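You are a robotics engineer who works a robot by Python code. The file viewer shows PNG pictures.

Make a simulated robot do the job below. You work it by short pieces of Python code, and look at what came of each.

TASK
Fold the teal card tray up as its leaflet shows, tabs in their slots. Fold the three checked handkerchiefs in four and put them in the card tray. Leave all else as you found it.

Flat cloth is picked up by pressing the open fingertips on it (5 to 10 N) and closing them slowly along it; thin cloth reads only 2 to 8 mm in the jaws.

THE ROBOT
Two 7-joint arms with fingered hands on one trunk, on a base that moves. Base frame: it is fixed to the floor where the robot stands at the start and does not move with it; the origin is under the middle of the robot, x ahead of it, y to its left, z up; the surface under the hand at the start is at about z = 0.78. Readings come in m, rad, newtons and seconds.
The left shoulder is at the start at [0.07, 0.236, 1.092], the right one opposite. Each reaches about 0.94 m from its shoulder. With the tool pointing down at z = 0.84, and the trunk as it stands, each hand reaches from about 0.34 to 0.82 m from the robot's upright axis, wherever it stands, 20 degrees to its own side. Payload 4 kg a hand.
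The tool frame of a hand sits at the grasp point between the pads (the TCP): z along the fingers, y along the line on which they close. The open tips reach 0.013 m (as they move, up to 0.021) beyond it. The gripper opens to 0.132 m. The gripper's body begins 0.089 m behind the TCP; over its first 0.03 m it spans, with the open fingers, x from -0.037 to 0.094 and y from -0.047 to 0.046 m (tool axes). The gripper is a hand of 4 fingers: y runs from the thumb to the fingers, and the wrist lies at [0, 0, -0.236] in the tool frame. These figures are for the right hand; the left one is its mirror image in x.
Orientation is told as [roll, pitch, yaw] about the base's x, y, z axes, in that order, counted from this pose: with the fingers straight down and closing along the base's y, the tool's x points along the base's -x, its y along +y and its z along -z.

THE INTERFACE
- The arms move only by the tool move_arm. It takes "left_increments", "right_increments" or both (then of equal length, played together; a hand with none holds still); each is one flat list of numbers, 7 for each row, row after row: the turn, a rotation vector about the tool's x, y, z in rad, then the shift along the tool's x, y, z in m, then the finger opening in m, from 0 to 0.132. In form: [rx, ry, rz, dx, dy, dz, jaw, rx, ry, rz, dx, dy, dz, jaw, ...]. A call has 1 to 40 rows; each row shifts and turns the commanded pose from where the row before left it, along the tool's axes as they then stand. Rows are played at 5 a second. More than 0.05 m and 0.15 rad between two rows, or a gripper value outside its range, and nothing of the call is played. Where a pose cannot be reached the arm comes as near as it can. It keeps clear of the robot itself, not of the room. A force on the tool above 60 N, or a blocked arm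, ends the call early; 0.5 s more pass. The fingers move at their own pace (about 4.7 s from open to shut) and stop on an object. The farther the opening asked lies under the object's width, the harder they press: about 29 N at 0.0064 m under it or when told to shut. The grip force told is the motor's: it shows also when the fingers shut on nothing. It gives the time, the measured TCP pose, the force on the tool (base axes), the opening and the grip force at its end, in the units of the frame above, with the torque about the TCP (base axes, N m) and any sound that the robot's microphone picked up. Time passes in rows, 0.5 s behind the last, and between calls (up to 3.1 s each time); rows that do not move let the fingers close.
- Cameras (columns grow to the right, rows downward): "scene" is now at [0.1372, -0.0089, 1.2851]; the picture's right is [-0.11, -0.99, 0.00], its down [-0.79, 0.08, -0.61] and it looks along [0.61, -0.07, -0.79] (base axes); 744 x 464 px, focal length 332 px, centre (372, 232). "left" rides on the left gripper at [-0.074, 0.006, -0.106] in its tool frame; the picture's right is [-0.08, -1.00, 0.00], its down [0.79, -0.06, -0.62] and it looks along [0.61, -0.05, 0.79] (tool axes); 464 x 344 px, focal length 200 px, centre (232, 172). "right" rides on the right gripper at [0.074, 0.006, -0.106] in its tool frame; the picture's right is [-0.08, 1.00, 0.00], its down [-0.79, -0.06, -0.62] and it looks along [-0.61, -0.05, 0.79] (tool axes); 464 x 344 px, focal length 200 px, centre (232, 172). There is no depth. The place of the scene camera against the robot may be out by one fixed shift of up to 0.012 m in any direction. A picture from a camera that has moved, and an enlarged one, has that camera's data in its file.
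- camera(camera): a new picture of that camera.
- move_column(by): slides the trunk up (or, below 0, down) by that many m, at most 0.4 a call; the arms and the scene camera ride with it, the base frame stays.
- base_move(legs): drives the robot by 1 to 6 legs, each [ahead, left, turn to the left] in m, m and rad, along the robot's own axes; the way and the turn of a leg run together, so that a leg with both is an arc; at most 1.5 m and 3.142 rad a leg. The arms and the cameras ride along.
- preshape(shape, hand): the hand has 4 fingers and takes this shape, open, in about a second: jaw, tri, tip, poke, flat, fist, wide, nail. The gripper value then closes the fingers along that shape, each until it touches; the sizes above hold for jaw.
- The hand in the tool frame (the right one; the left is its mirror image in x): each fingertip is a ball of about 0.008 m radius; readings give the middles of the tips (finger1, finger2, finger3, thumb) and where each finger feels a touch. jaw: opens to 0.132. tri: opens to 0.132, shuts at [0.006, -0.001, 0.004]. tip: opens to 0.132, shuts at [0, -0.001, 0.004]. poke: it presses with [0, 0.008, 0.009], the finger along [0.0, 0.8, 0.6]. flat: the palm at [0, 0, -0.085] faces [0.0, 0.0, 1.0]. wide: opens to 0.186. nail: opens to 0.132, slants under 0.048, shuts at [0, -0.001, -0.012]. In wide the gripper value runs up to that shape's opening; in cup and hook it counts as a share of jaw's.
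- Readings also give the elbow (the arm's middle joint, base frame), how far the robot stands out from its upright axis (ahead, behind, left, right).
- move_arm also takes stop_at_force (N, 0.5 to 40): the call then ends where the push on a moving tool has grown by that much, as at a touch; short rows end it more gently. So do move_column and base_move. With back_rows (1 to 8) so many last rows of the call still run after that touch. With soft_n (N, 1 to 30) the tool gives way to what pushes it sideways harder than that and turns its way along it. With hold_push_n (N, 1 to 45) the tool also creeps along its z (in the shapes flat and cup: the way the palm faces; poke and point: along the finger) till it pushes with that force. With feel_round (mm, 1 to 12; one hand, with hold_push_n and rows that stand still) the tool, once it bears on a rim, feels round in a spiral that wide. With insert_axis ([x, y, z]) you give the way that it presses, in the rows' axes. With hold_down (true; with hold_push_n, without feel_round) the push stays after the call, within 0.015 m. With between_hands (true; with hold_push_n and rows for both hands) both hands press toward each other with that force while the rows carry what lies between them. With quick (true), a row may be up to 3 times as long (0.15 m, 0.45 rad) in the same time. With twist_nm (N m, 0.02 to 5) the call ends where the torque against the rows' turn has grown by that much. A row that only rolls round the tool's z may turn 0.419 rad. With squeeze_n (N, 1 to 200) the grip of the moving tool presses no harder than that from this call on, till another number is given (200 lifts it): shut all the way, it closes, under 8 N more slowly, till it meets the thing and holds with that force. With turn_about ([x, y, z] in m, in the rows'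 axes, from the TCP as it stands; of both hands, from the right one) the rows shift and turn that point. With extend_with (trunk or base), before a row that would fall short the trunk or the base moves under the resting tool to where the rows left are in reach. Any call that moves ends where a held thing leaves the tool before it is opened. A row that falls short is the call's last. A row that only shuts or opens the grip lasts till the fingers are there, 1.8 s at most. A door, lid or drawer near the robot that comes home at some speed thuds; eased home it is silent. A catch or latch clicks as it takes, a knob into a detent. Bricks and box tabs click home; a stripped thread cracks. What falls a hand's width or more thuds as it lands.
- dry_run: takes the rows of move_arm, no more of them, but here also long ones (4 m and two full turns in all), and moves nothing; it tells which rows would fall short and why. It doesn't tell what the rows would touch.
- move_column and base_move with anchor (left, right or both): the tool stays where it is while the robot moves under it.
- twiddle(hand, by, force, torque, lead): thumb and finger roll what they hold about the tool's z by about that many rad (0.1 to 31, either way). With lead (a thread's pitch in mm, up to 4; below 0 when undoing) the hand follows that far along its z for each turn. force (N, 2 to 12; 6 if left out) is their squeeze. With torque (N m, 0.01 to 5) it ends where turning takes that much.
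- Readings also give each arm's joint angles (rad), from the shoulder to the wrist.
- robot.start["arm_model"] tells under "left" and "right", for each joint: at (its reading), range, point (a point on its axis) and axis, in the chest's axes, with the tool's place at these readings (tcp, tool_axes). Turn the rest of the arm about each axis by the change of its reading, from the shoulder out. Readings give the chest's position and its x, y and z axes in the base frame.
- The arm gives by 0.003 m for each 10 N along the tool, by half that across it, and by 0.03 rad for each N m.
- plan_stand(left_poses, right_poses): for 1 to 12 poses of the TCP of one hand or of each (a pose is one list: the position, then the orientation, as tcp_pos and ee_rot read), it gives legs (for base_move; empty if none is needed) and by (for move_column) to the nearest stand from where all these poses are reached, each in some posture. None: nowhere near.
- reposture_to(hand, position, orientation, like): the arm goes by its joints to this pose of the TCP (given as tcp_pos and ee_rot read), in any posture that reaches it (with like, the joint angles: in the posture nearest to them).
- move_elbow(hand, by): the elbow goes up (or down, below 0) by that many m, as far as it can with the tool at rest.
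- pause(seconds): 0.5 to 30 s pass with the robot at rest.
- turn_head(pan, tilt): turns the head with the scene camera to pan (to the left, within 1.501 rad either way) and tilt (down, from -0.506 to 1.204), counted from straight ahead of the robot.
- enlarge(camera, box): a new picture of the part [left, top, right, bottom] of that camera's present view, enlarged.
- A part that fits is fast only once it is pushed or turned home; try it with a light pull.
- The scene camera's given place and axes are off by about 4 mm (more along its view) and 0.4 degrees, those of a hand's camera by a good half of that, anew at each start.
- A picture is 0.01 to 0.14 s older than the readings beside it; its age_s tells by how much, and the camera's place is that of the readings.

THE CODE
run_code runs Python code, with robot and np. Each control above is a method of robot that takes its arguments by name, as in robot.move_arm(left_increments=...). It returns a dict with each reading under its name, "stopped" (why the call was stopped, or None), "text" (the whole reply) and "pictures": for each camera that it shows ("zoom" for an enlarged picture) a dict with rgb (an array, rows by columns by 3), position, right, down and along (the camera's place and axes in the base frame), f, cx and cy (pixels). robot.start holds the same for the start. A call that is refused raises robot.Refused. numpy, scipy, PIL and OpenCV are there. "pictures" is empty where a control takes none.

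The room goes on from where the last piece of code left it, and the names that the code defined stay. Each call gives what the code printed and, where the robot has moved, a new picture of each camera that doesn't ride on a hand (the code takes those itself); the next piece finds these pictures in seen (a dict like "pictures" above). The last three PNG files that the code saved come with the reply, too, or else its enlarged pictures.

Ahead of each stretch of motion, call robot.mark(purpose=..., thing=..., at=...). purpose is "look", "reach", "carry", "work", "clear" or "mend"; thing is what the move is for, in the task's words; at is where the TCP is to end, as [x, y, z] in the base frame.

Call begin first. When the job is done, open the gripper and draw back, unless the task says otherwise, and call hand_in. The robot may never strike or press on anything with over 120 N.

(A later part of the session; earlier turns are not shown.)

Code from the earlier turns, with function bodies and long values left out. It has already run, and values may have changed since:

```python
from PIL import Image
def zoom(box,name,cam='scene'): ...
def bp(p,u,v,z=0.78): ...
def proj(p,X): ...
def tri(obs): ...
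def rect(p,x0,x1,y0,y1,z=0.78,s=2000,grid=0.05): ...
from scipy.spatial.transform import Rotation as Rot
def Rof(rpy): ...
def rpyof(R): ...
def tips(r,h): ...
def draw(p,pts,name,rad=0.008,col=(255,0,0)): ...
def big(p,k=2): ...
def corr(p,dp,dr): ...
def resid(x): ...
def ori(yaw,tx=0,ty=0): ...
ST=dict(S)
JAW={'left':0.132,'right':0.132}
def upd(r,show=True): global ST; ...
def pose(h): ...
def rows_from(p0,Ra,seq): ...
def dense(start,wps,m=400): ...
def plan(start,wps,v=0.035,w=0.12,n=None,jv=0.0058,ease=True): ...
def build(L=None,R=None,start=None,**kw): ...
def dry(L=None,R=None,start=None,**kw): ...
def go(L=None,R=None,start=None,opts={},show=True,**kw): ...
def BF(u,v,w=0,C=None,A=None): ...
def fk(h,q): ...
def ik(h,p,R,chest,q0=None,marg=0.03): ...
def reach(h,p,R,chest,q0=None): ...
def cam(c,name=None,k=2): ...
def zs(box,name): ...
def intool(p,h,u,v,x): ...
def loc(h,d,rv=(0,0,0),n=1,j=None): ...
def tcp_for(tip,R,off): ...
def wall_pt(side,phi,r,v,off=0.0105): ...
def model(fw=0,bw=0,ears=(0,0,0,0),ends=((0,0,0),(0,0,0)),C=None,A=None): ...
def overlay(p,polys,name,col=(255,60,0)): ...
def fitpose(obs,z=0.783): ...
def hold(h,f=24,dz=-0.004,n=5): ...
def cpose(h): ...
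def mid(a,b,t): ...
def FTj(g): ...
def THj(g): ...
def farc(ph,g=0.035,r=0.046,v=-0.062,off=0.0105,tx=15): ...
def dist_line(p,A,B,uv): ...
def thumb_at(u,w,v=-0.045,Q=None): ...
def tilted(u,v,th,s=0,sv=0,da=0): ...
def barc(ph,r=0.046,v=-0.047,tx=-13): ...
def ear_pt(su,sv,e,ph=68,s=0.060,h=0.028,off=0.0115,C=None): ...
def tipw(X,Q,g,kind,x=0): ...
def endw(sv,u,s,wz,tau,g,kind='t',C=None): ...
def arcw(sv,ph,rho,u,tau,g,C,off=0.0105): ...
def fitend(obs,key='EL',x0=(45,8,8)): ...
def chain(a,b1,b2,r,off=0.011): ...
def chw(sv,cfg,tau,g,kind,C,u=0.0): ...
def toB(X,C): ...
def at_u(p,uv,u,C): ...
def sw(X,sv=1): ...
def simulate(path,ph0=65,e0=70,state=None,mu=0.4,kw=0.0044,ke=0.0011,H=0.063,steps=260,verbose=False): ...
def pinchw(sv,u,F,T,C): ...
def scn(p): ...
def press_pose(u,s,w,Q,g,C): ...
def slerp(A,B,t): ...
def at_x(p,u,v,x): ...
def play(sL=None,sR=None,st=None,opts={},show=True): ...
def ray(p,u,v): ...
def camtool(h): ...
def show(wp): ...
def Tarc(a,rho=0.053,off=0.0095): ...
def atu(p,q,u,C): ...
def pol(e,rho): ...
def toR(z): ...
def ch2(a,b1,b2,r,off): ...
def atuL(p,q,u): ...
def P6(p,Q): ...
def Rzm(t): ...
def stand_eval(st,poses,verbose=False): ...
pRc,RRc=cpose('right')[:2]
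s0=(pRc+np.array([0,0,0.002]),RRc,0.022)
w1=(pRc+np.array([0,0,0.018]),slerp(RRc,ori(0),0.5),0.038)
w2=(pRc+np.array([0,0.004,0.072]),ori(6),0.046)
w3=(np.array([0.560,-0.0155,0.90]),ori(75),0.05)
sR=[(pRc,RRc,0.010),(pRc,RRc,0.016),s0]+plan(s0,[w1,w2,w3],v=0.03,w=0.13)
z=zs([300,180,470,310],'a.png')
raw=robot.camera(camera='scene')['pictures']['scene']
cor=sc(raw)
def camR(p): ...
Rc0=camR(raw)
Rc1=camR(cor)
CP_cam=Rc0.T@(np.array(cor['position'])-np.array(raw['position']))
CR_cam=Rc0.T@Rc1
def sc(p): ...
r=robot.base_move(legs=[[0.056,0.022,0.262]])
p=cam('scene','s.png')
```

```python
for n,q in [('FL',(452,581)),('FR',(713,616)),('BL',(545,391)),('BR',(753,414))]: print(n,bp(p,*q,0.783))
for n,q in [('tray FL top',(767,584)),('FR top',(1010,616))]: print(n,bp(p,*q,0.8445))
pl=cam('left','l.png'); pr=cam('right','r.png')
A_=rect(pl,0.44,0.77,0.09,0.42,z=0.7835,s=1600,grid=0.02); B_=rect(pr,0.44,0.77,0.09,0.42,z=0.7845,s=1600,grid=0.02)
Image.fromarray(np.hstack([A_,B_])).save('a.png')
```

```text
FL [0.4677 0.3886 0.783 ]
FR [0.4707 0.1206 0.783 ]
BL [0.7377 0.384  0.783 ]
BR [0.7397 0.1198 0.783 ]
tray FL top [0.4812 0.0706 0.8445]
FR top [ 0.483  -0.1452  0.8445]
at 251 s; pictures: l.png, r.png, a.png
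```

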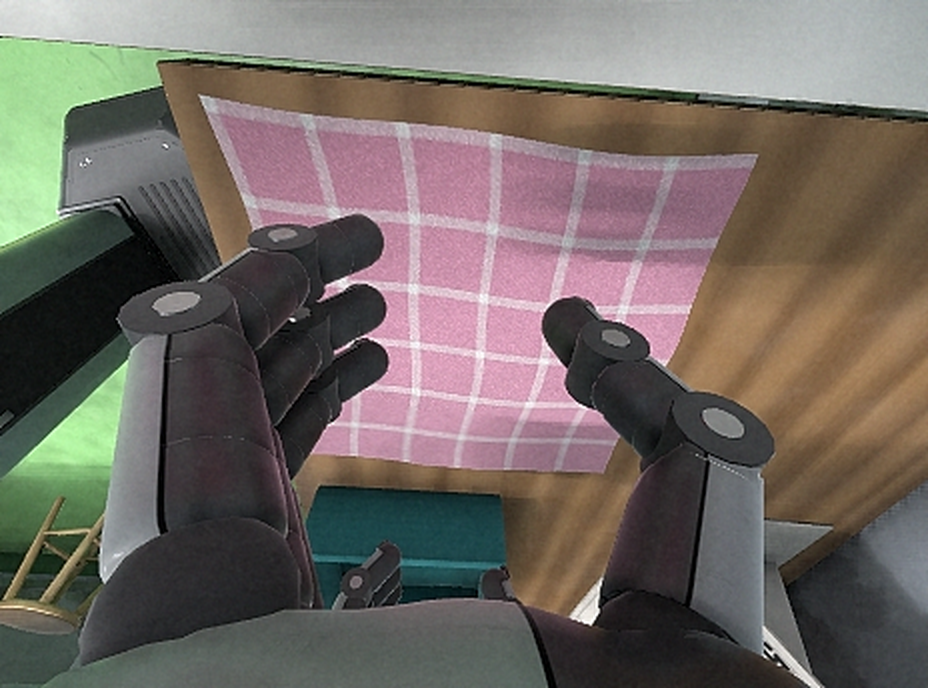

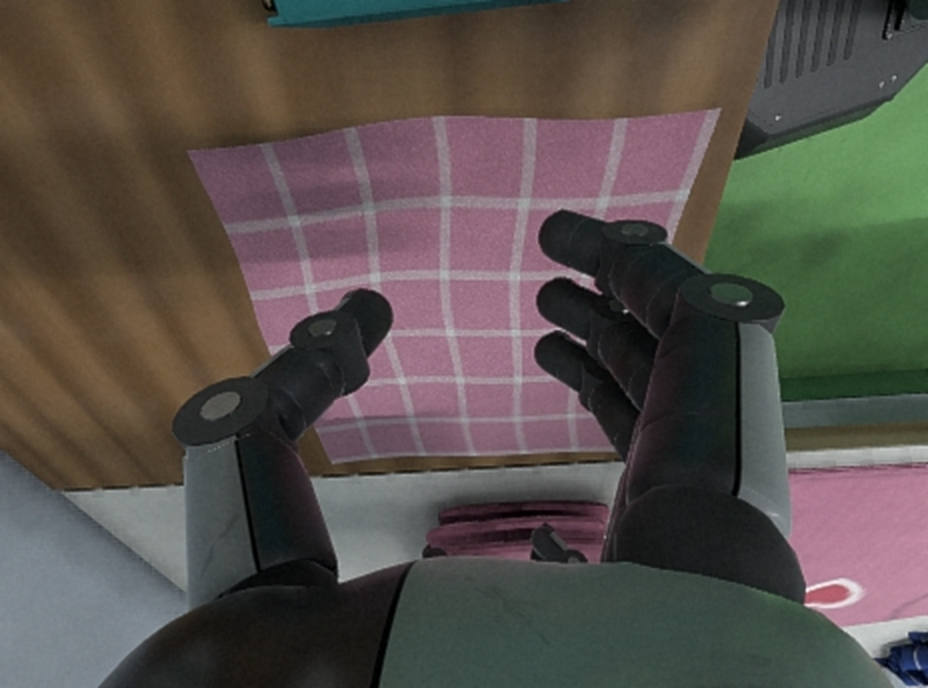

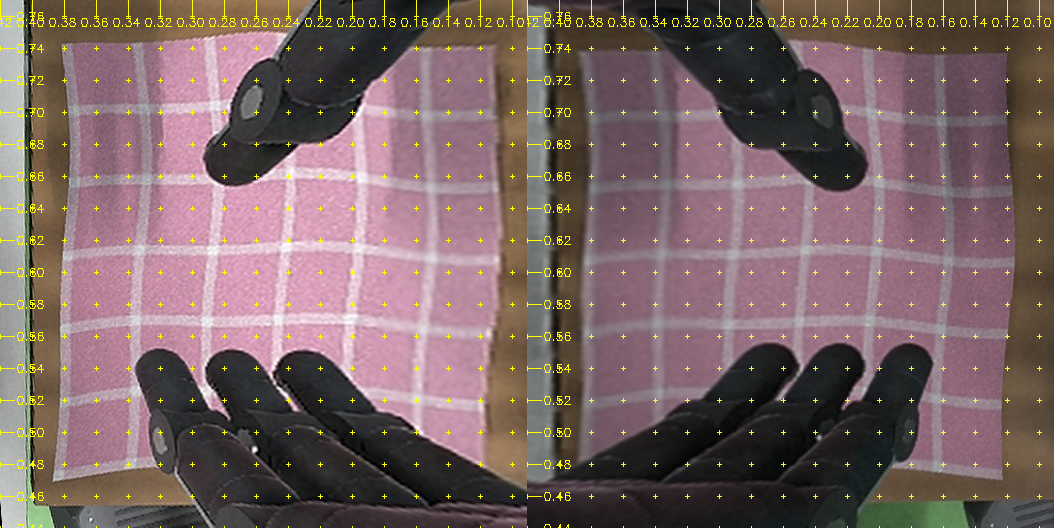

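```python
def S(h): 
    p_,R_=cpose(h)[:2]; return (p_,R_,float(JAW[h]))
G0=0.05
gL=np.array([0.609,0.340,0.8005]); gR=np.array([0.6055,0.156,0.8015])
robot.mark(purpose='reach',thing='pink checked handkerchief, its middle line',at=[float(x) for x in gL])
r=go(L=[(gL+[0,0,0.03],ori(90),G0),(gL,ori(90),G0)],R=[(gR+[0,0,0.03],ori(90),G0),(gR,ori(90),G0)],start={'left':S('left'),'right':S('right')},v=0.022)
def pinch(hs,g0=G0,f=7,nw=5,step=0.004,**kw):
    rows=[[0,0,0,0,0,0,g0]]*nw+[[0,0,0,0,0,0,max(0.0,float(x))] for x in np.arange(g0-step,-step+1e-9,-step)]+[[0,0,0,0,0,0,0.0]]*1
    flat=[float(x) for r_ in rows for x in r_]
    r=robot.move_arm(**{h+'_increments':flat for h in hs},hold_push_n=f,**kw)
    for h in hs: JAW[h]=0.0
    upd(r); return r
robot.mark(purpose='work',thing='pink checked handkerchief, pinch up its middle line',at=[float(x) for x in gL-[0,0,0.003]])
r=pinch(['left','right'])
pl=cam('left','l.png'); pr=cam('right','r.png'); z=zs([215,170,395,320],'a.png')
```

```text
t=252.8 stop=None
 l p=[0.609  0.3399 0.8   ] rpy=[-0.2 -0.2 90.2] F=[0.1, -0.5, 0.4] gap=0.0517 gf=0.0
 r p=[0.6059 0.1559 0.8011] rpy=[-0.3  0.2 89.7] F=[-0.2, 0.0, 0.0] gap=0.0490 gf=0.2
  | left joints allow a turn about the tool's z of: [2.443, -4.014]
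  | right joints allow a turn about the tool's z of: [3.142, -3.316]
t=259.1 stop=stopped in row 14 (right hand): the held thing left the tool; the commanded pose is now the measured one
 l p=[0.6096 0.34   0.7953] rpy=[-0.1 -0.2 90.2] F=[-0.4, -0.5, 2.7] gap=0.0093 gf=8.3
 r p=[0.6064 0.1553 0.7969] rpy=[-0.2  0.  90.1] F=[0.4, 0.5, 5.9] gap=0.0127 gf=0.0
  | left joints allow a turn about the tool's z of: [2.443, -4.014]
  | right joints allow a turn about the tool's z of: [3.142, -3.316]
  | stopped in row 14 (right hand): the held thing left the tool; the commanded pose is now the measured one
at 260 s; pictures: scene, l.png, r.png, a.png
```

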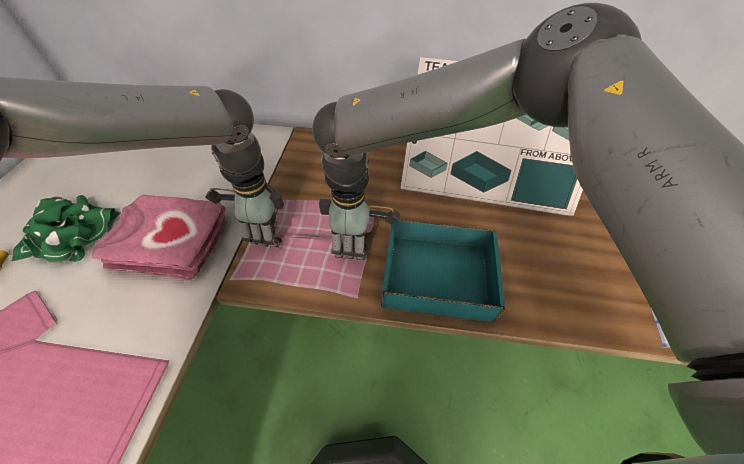

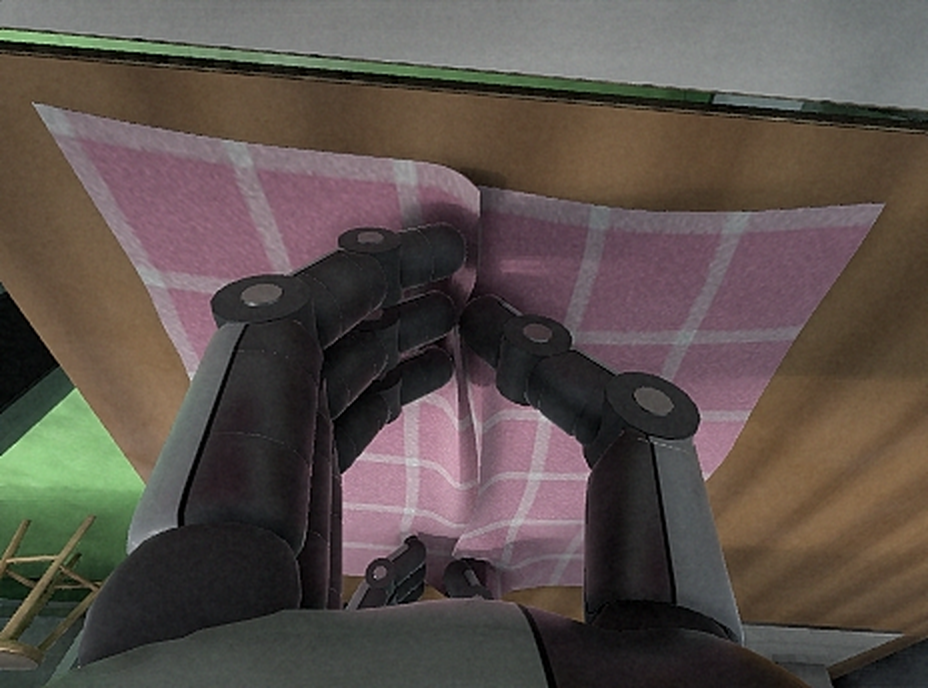

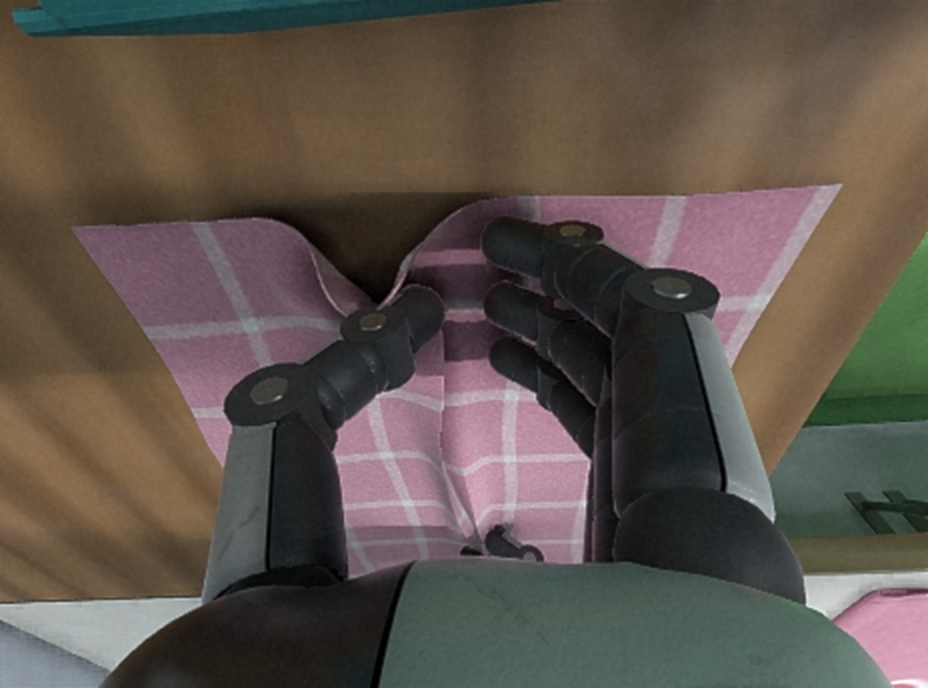

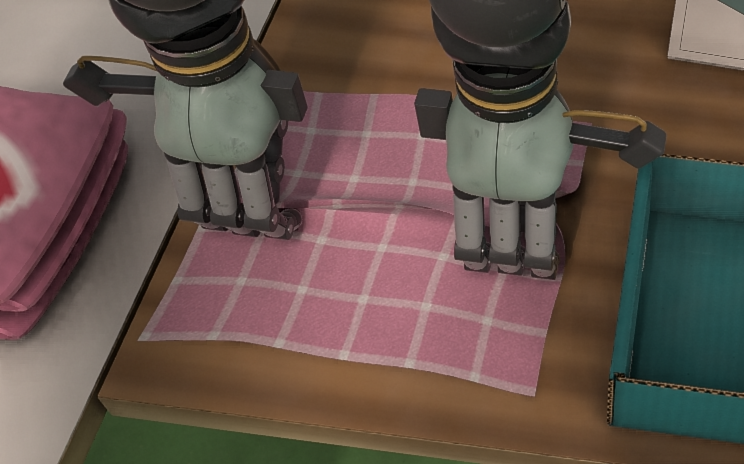

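```python
zoom([120,85,290,211],'a.png','right'); zoom([170,75,310,180],'b.png','left')
print(ST['right_fingertips'] if 'right_fingertips' in ST else ST.keys()); print(ST['left_fingertips'])
print(r['text'][-700:])
```

```text
[[0.0229, 0.0133, 0.0052], [0.0003, 0.0131, 0.0046], [-0.0227, 0.0139, 0.0057], [0.0003, -0.0134, 0.003]]
[[-0.0228, 0.0086, 0.0039], [-0.0006, 0.0103, 0.0039], [0.023, 0.01, 0.0034], [0.0005, -0.0075, 0.0004]]
.0131, 0.0046], [-0.0227, 0.0139, 0.0057], [0.0003, -0.0134, 0.003]]
right_joint angles: [1.761, 0.059, -2.18, 1.377, -1.012, 0.29, 0.03]
right_elbow: [0.5131, -0.0868, 1.243]
left joints allow a turn about the tool's z of: [2.443, -4.014]
right joints allow a turn about the tool's z of: [3.142, -3.316]
trunk travel left (down, up): [-0.674, 0.266]
robot x, y, heading: [0.0514, 0.0289, 0.258]
stands out: [0.68, 0.29, 0.4, 0.31]
chest position: [0.0568, 0.0305, 1.1947]
chest axes: [[0.9663, 0.2574, -0.0039], [-0.2574, 0.9663, -0.0004], [0.0037, 0.0014, 1.0]]
head pan, tilt: [-0.106, 0.908]
stopped in row 14 (right hand): the held thing left the tool; the commanded pose is now the measured one
at 260 s; pictures: a.png, b.png
```

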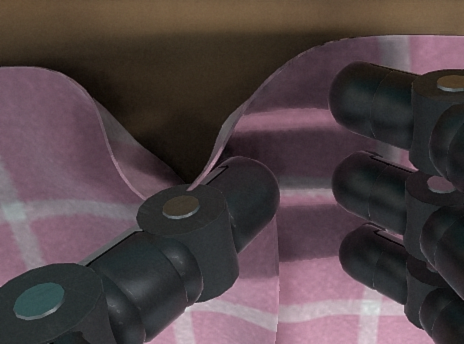

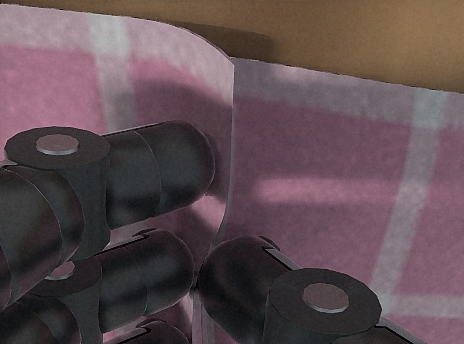

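```python
pRc,RRc=pose('right')[:2]; pLc,RLc=pose('left')[:2]
robot.mark(purpose='mend',thing='pink checked handkerchief, grip anew with the right hand',at=[0.612,0.156,0.828])
sR=[(pRc+[0,0,0.006],RRc,0.013),(pRc+[0,0,0.014],RRc,0.018)]; sR+=plan(sR[-1],[(np.array([0.612,0.156,0.828]),ori(90),0.052)],ease=False)
sL=[(pLc,RLc,0.0)]*len(sR)
r=play(sL,sR,{'left':(pLc,RLc,0.009),'right':(pRc,RRc,0.013)})
pr=cam('right','r.png'); z=zs([215,170,395,320],'a.png')
```

```text
t=261.6 stop=None
 l p=[0.6098 0.3395 0.7958] rpy=[-0.2 -0.2 90.2] F=[0.2, 0.1, 3.8] gap=0.0042 gf=12.0
 r p=[0.6107 0.1563 0.8248] rpy=[-0.1  0.1 90.2] F=[-0.2, 0.3, 0.2] gap=0.0480 gf=0.0
  | left joints allow a turn about the tool's z of: [2.443, -4.014]
  | right joints allow a turn about the tool's z of: [3.142, -3.316]
at 262 s; pictures: scene, r.png, a.png
```

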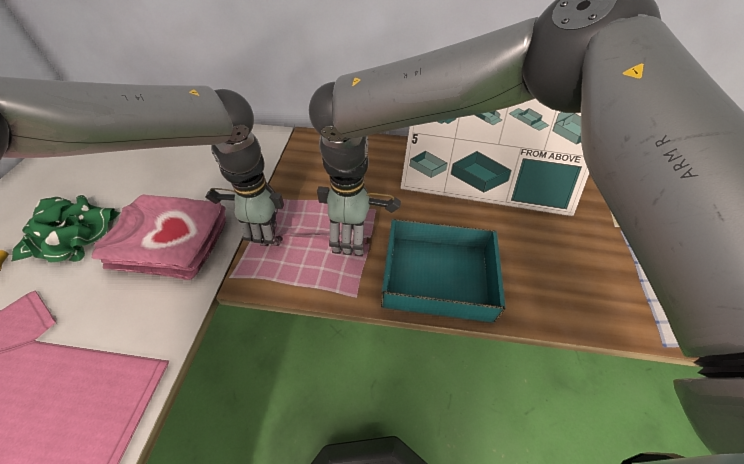

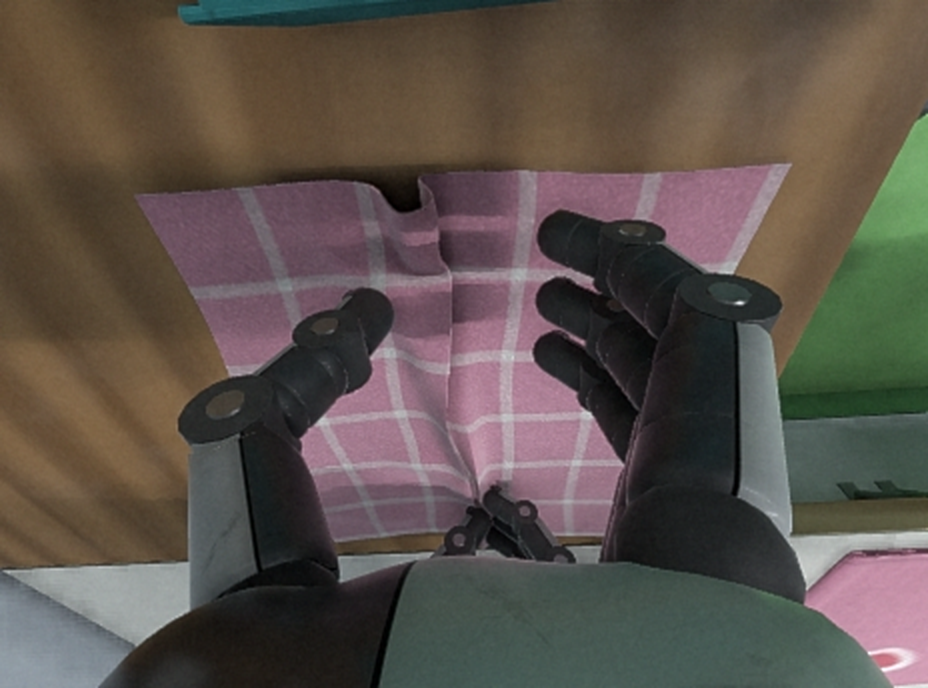

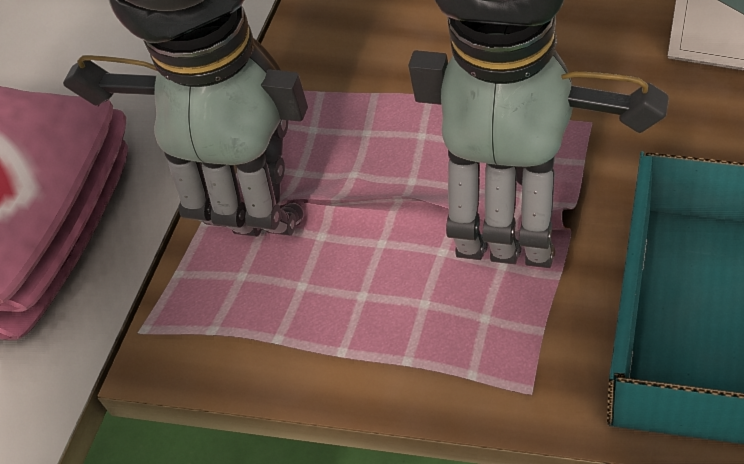

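```python
zr=zoom([150,70,290,190],'a.png','right')
Image.fromarray(rect(pr,0.47,0.76,0.09,0.30,z=0.7845,s=3200,grid=0.01)).save('b.png')
for n,q in [('near corner',(791,164)),('far corner',(135,195)),('stripe2',(527,172)),('stripe4',(365,184)),('s2 y.16',(519,274)),('s4 y.16',(377,278)),('foot near',(452,274)),('foot near2',(450,355))]: print(n,bp(pr,*q,0.7845))
```

```text
near corner [0.4956 0.1271 0.7845]
far corner [0.7271 0.1206 0.7845]
stripe2 [0.586  0.1231 0.7845]
stripe4 [0.6433 0.1229 0.7845]
s2 y.16 [0.5884 0.1627 0.7845]
s4 y.16 [0.6468 0.1603 0.7845]
foot near [0.6158 0.1607 0.7845]
foot near2 [0.6207 0.2036 0.7845]
at 262 s; pictures: a.png, b.png
```

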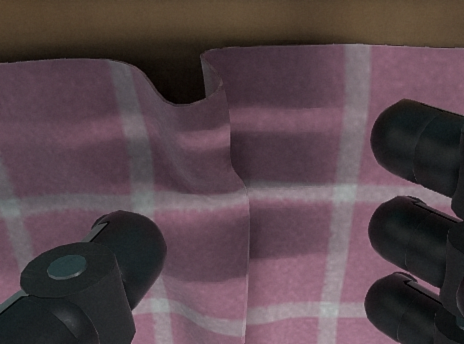

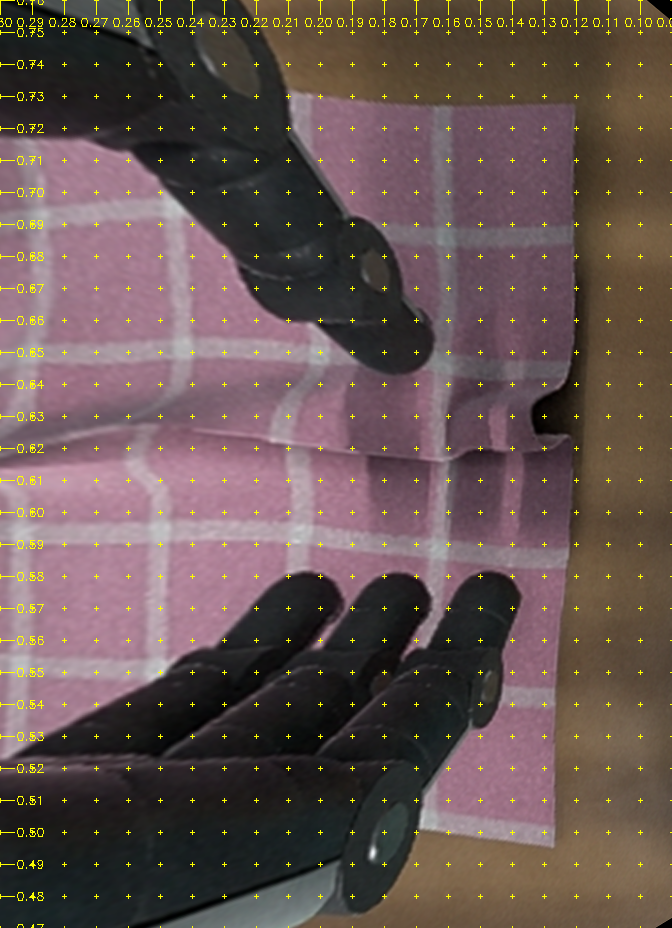

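```python
pl=cam('left','l.png')
Image.fromarray(rect(pl,0.47,0.76,0.24,0.42,z=0.7835,s=3200,grid=0.01)).save('b.png')
```

```text
at 262 s; pictures: l.png, b.png
```

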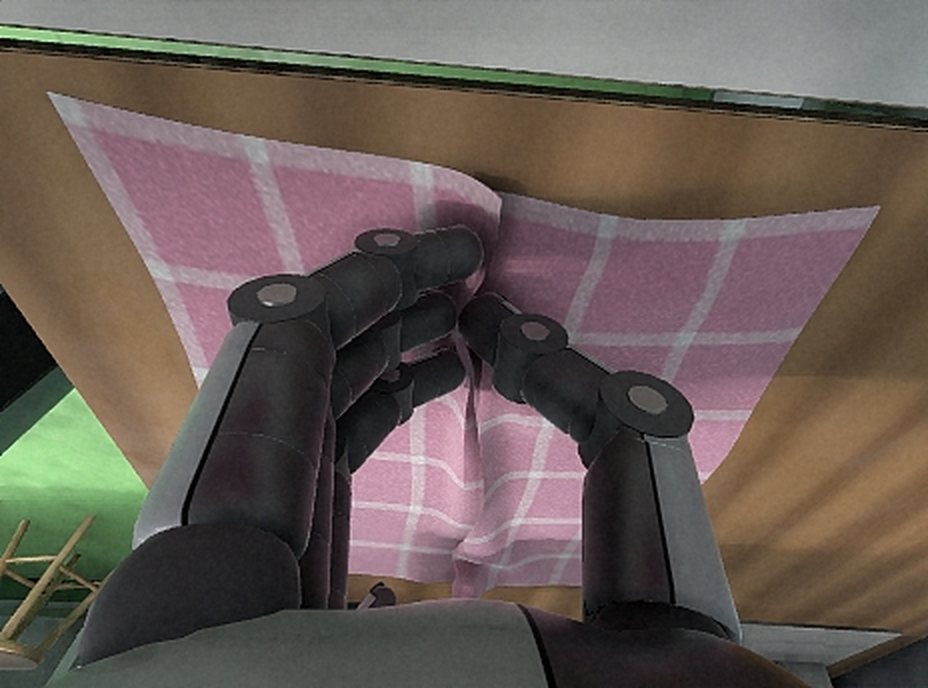

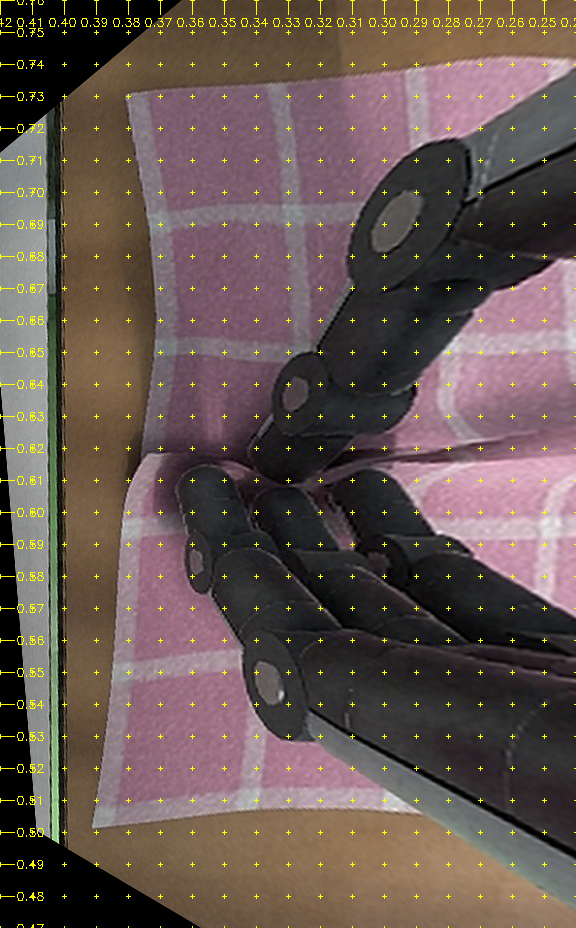

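```python
G1=0.038
gR=np.array([0.6155,0.157,0.8005])
r=go(R=[(gR+[0,0,0.012],ori(90,-2,0),G1),(gR,ori(90,-2.2,0),G1)],start={'right':S('right')},v=0.012,show=False)
r=pinch(['right'],g0=G1,f=9,nw=4,step=0.004,squeeze_n=20)
print(ST['right_fingertips'])
pr=cam('right','r.png'); zoom([130,75,300,201],'b.png','right'); z=zs([215,170,395,320],'a.png')
```

```text
t=268.6 stop=None
 l p=[0.6094 0.3394 0.7958] rpy=[-0.2 -0.2 90.2] F=[0.3, -0.4, 3.9] gap=0.0039 gf=11.8
 r p=[0.6169 0.1567 0.7952] rpy=[ 2.3 -0.1 89.8] F=[1.7, 1.0, 9.7] gap=0.0037 gf=19.9
  | right joints allow a turn about the tool's z of: [3.316, -3.142]
[[0.0225, 0.0004, 0.0005], [-0.0002, 0.0124, 0.0048], [-0.0238, 0.002, 0.0017], [-0.0002, -0.0041, -0.0003]]
at 269 s; pictures: scene, r.png, b.png, a.png
```

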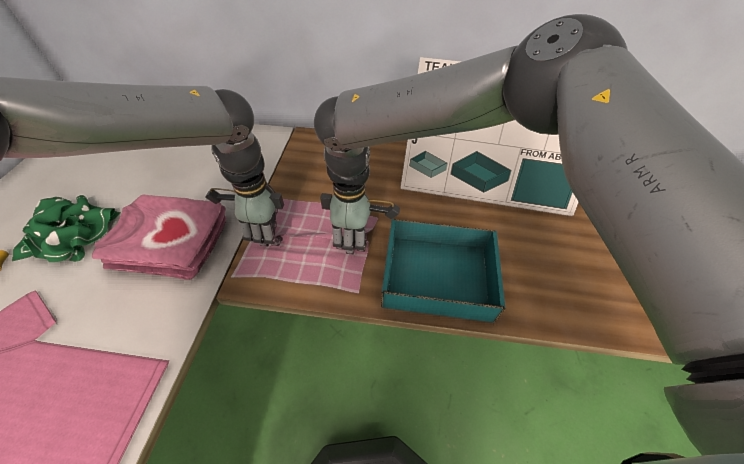

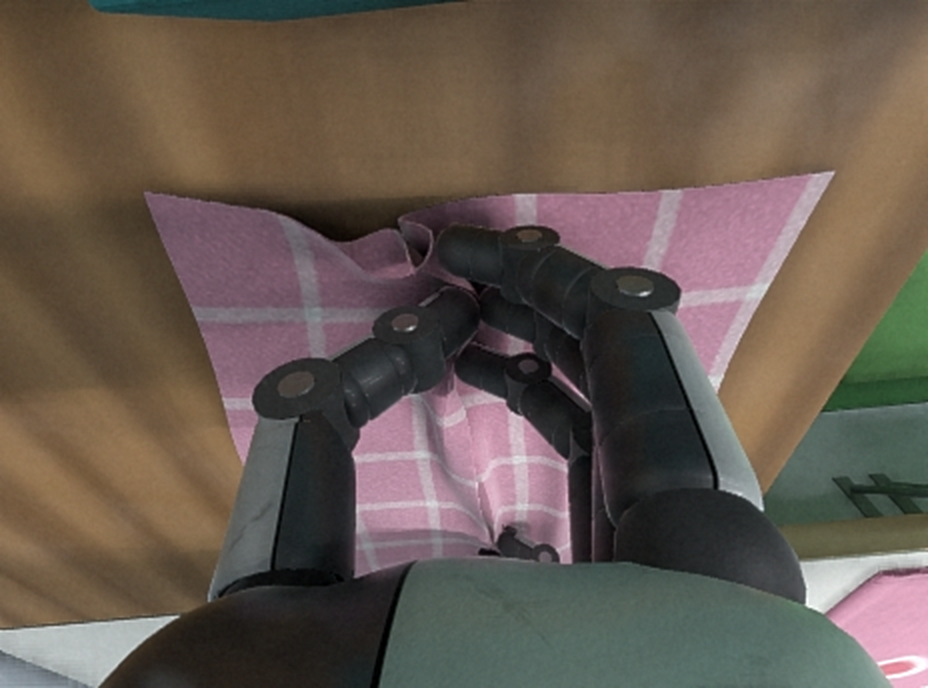

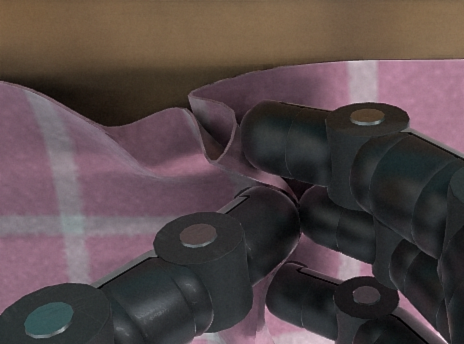

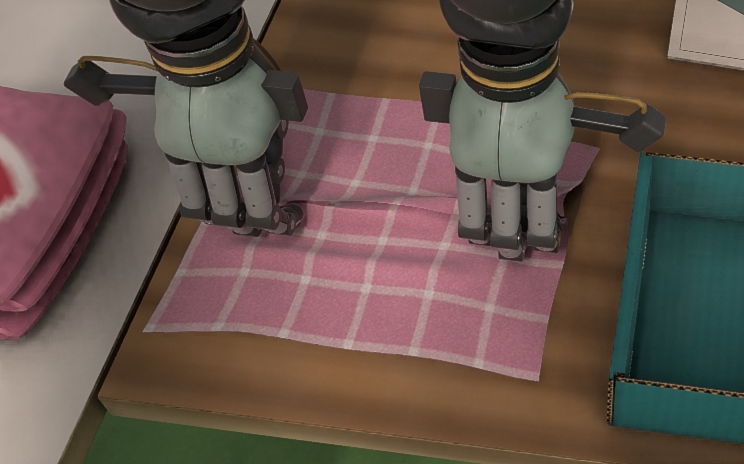

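```python
print(bp(pr,835,172,0.7845),bp(pr,145,192,0.7845))
sl,sr=S('left'),S('right'); print(sl[0],sr[0])
L1=(np.array([0.613,0.340,0.835]),ori(90),0.0); R1=(np.array([0.615,0.156,0.830]),ori(90,-1,0),0.0)
L2=(np.array([0.632,0.341,0.922]),ori(90),0.0); R2=(np.array([0.630,0.155,0.910]),ori(90),0.0)
robot.mark(purpose='work',thing='pink checked handkerchief, first fold',at=[float(x) for x in L2[0]])
r=go(L=[L1,L2],R=[R1,R2],start={'left':sl,'right':sr},v=0.012,opts={'squeeze_n':20})
pr=cam('right','r.png'); pl=cam('left','l.png'); z=zs([190,120,410,320],'a.png')
```

```text
[0.5062 0.1238 0.7845] [0.7014 0.1111 0.7845]
[0.6093 0.3395 0.794 ] [0.6165 0.1565 0.7908]
t=270.1 stop=stopped in row 5 (right hand): the held thing left the tool; the commanded pose is now the measured one
 l p=[0.6141 0.3401 0.8396] rpy=[-0.2 -0.2 90.2] F=[-0.3, -0.2, 0.3] gap=0.0000 gf=20.2
 r p=[0.6142 0.1559 0.8329] rpy=[ 1.  -0.1 89.9] F=[-0.2, 0.5, 0.1] gap=0.0000 gf=12.1
  | left joints allow a turn about the tool's z of: [2.443, -4.014]
  | right joints allow a turn about the tool's z of: [3.142, -3.316]
  | stopped in row 5 (right hand): the held thing left the tool; the commanded pose is now the measured one
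at 270 s; pictures: scene, r.png, l.png, a.png
```

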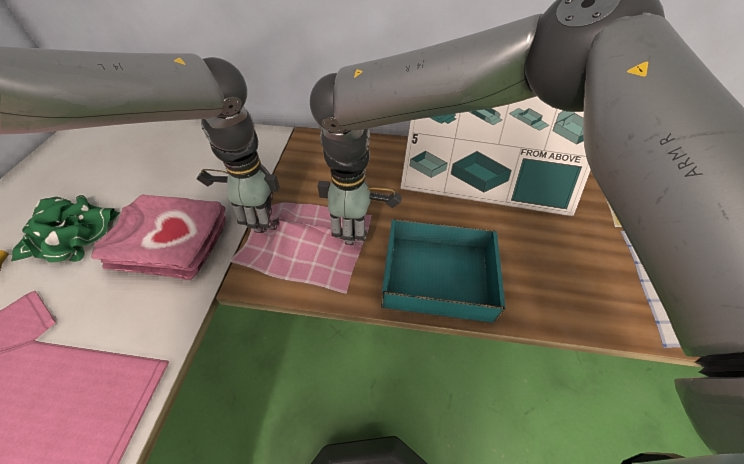

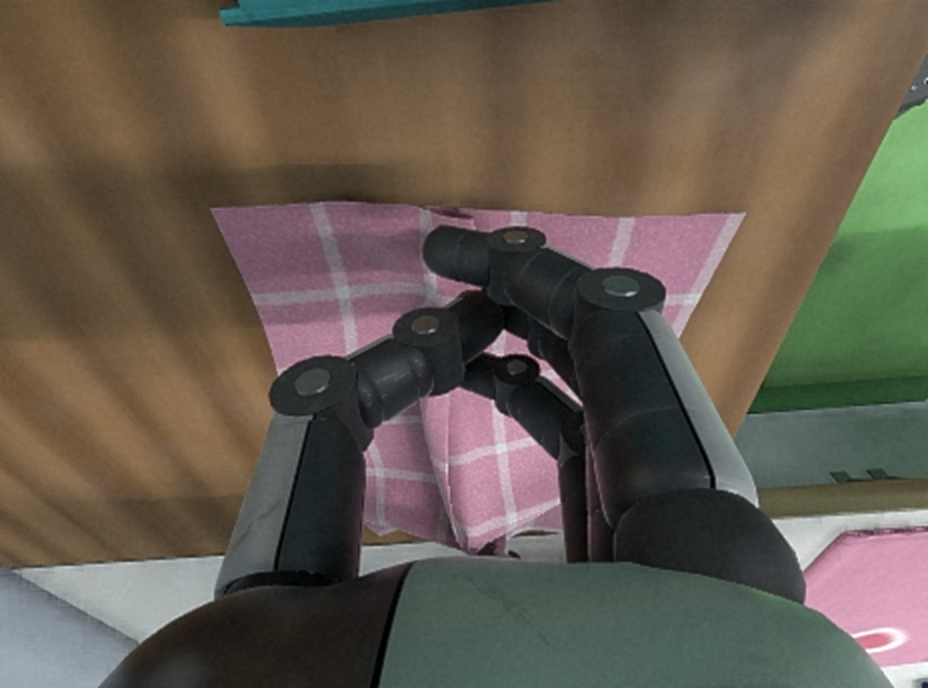

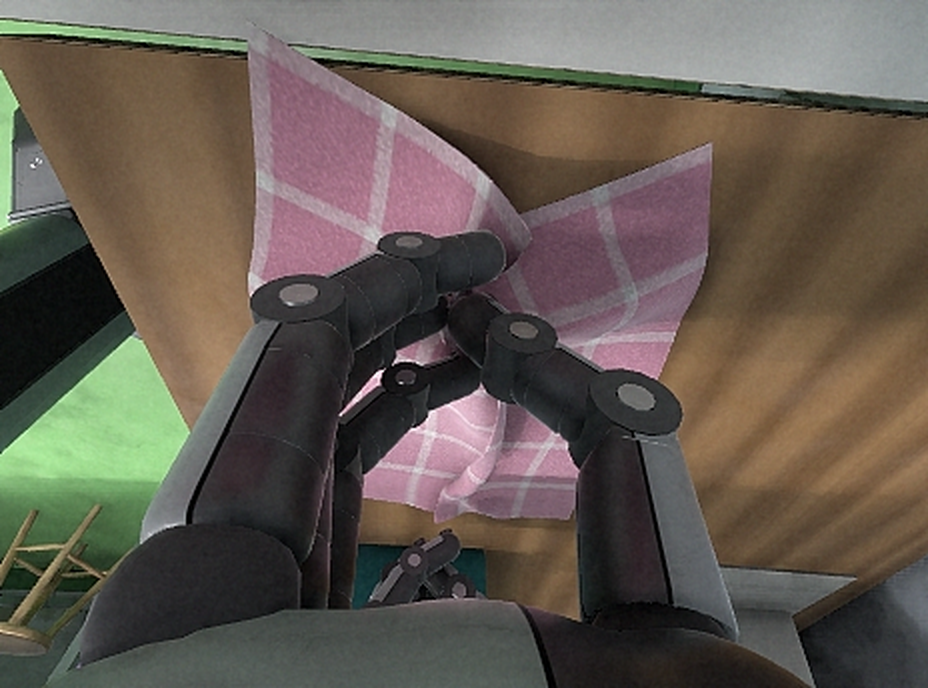

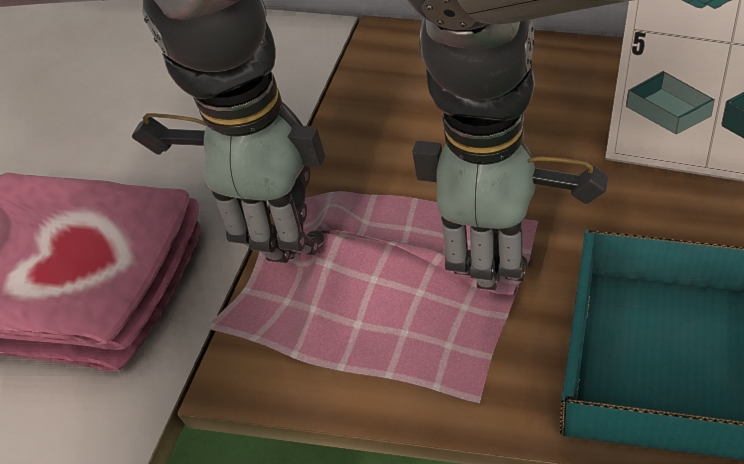

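```python
zoom([170,90,310,215],'a.png','left'); z=zs([235,205,375,295],'b.png')
Image.fromarray(rect(pr,0.47,0.76,0.09,0.32,z=0.7845,s=3200,grid=0.01)).save('c.png')
print(ST['left_fingertips'],ST['right_fingertips'])
```

```text
[[-0.0223, -0.0014, 0.0006], [-0.0004, 0.0121, 0.0063], [0.0229, -0.0009, 0.001], [-0.0005, -0.0049, 0.0008]] [[0.0226, -0.0031, 0.0008], [0.0002, 0.0126, 0.0079], [-0.0233, -0.0022, 0.0018], [-0.0002, 0.0047, -0.0029]]
at 270 s; pictures: a.png, b.png, c.png
```

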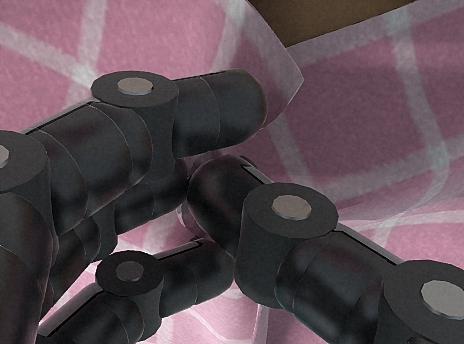

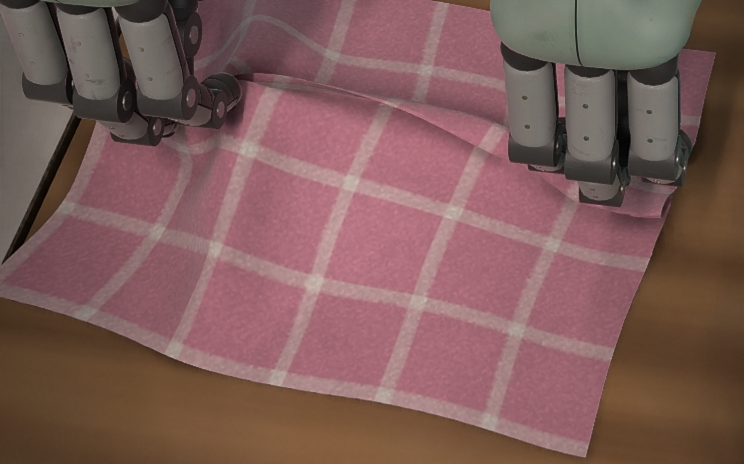

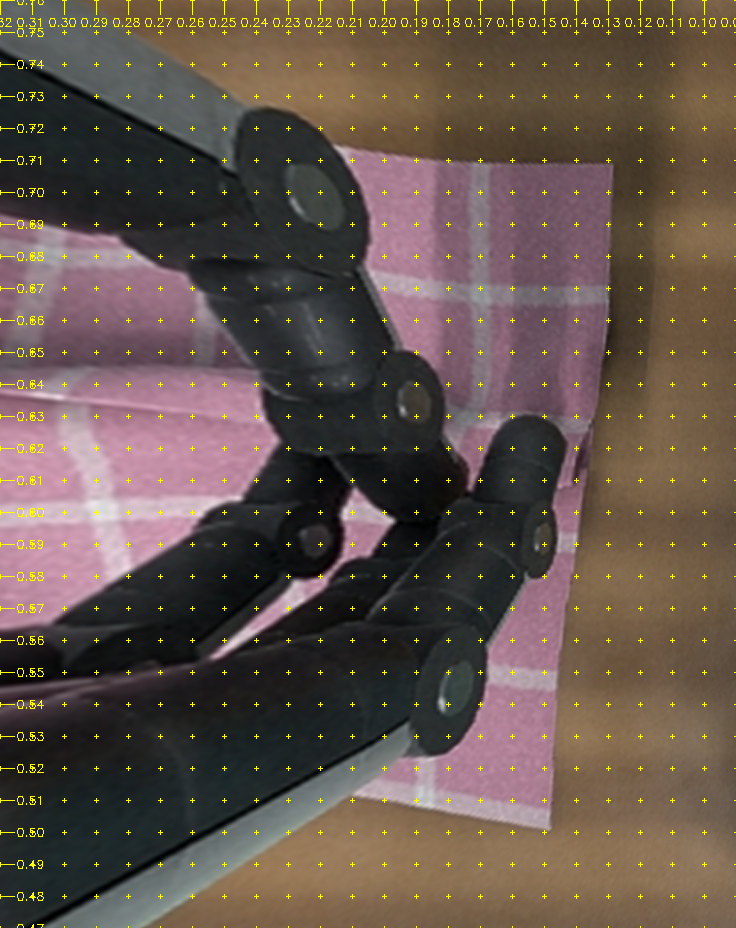

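```python
robot.mark(purpose='mend',thing='pink checked handkerchief, smooth the pleat and grip anew',at=[0.62,0.162,0.80])
r=robot.move_arm(left_increments=[0,0,0,0,0,0,0.0],squeeze_n=9); upd(r); print(ST['left_fingertips'])
r=robot.preshape(shape='tip',hand='right'); upd(r); JAW['right']=float(ST['right_finger_gap'])
print(ST['right_fingertips'],ST['right_shape'],JAW)
pr=cam('right','r.png'); z=zs([190,120,410,320],'a.png')
```

```text
t=271.6 stop=None
 l p=[0.614  0.3399 0.8397] rpy=[-0.2 -0.2 90.2] F=[0.0, -0.3, 0.3] gap=0.0000 gf=9.2
 r p=[0.6142 0.1559 0.8327] rpy=[ 1.  -0.1 89.9] F=[-0.3, 0.3, -0.2] gap=0.0000 gf=2.9
  | left joints allow a turn about the tool's z of: [2.443, -4.014]
[[-0.0233, 0.0013, 0.0027], [-0.0008, 0.0103, 0.0071], [0.0228, 0.0019, 0.0025], [0.0004, -0.0053, 0.0039]]
t=272.5 stop=None
 l p=[0.614  0.3399 0.8397] rpy=[-0.2 -0.2 90.2] F=[0.1, -0.3, 0.6] gap=0.0000 gf=9.8
 r p=[0.6142 0.1559 0.8327] rpy=[ 1.  -0.1 89.9] F=[-0.2, 0.5, -0.2] gap=0.1320 gf=0.1
[[0.0228, 0.0949, -0.0064], [-0.0001, 0.0701, 0.0069], [-0.0227, 0.0993, -0.01], [0.0004, -0.0707, 0.0063]] tip {'left': np.float64(0.0), 'right': 0.132}
at 273 s; pictures: scene, r.png, a.png
```

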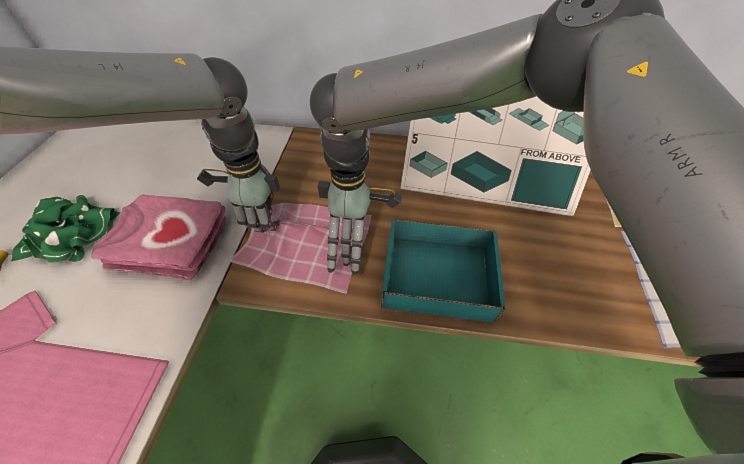

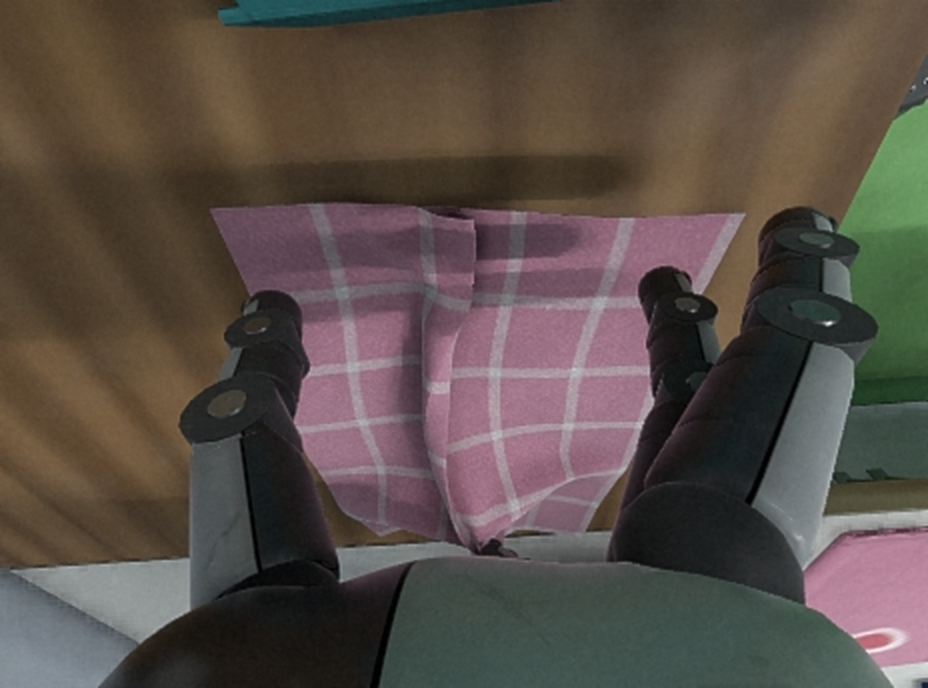

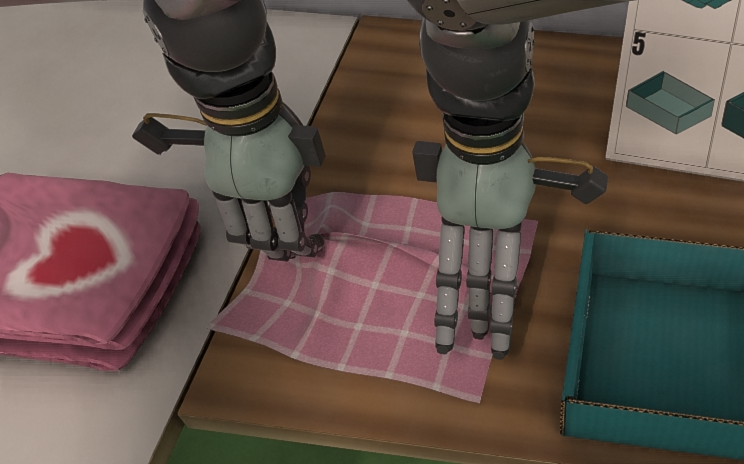

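```python
for n,q in [('s2',(512,301)),('s4',(430,290)),('fold',(472,290)),('edge',(474,213))]: print(n,bp(pr,*q,0.7855))
pRc,RRc=pose('right')[:2]
gR=np.array([0.6215,0.166,0.8025])
r=go(R=[(np.array([0.620,0.164,0.822]),ori(90),0.05),(gR,ori(90),0.035)],start={'right':(pRc,RRc,0.132)},v=0.012,jv=0.0062,opts={'squeeze_n':8})
print(ST['right_fingertips'])
rows=[[0,0,0,0,0,0,0.035]]*5+[[0,0,0,0,0,0,float(x)] for x in np.arange(0.040,0.0881,0.0048)]
r=robot.move_arm(right_increments=[float(x) for r_ in rows for x in r_],hold_push_n=5); JAW['right']=rows[-1][-1]; upd(r); print(ST['right_fingertips'])
pr=cam('right','r.png'); z=zs([190,120,410,320],'a.png')
```

```text
s2 [0.5933 0.1802 0.7855]
s4 [0.6293 0.1712 0.7855]
fold [0.6109 0.1728 0.7855]
edge [0.6078 0.1386 0.7855]
t=276.6 stop=None
 l p=[0.6143 0.3392 0.8397] rpy=[-0.2 -0.2 90.2] F=[-0.1, -0.2, 0.4] gap=0.0000 gf=9.0
 r p=[0.6217 0.1662 0.8025] rpy=[ 0.1 -0.2 89.8] F=[-0.6, 0.3, -0.1] gap=0.0381 gf=0.1
  | right joints allow a turn about the tool's z of: [3.316, -3.142]
[[0.023, 0.1014, -0.0114], [-0.0002, 0.0262, 0.0048], [-0.0228, 0.102, -0.0119], [0.0, -0.0288, 0.0029]]
t=280.7 stop=None
 l p=[0.6142 0.3392 0.8398] rpy=[-0.2 -0.2 90.2] F=[-0.2, -0.3, 0.3] gap=0.0000 gf=9.2
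 r p=[0.6221 0.1666 0.796 ] rpy=[ 0.4 -0.2 89.8] F=[-0.5, 0.0, 5.0] gap=0.0936 gf=8.0
  | right_touch: [-, -, -, [-0.0036, -0.0592, 0.0129]]
  | right joints allow a turn about the tool's z of: [3.316, -3.142]
[[0.0233, 0.0993, -0.0089], [0.0001, 0.0555, 0.0048], [-0.0228, 0.102, -0.0119], [0.0001, -0.0538, 0.0027]]
at 281 s; pictures: scene, r.png, a.png
```

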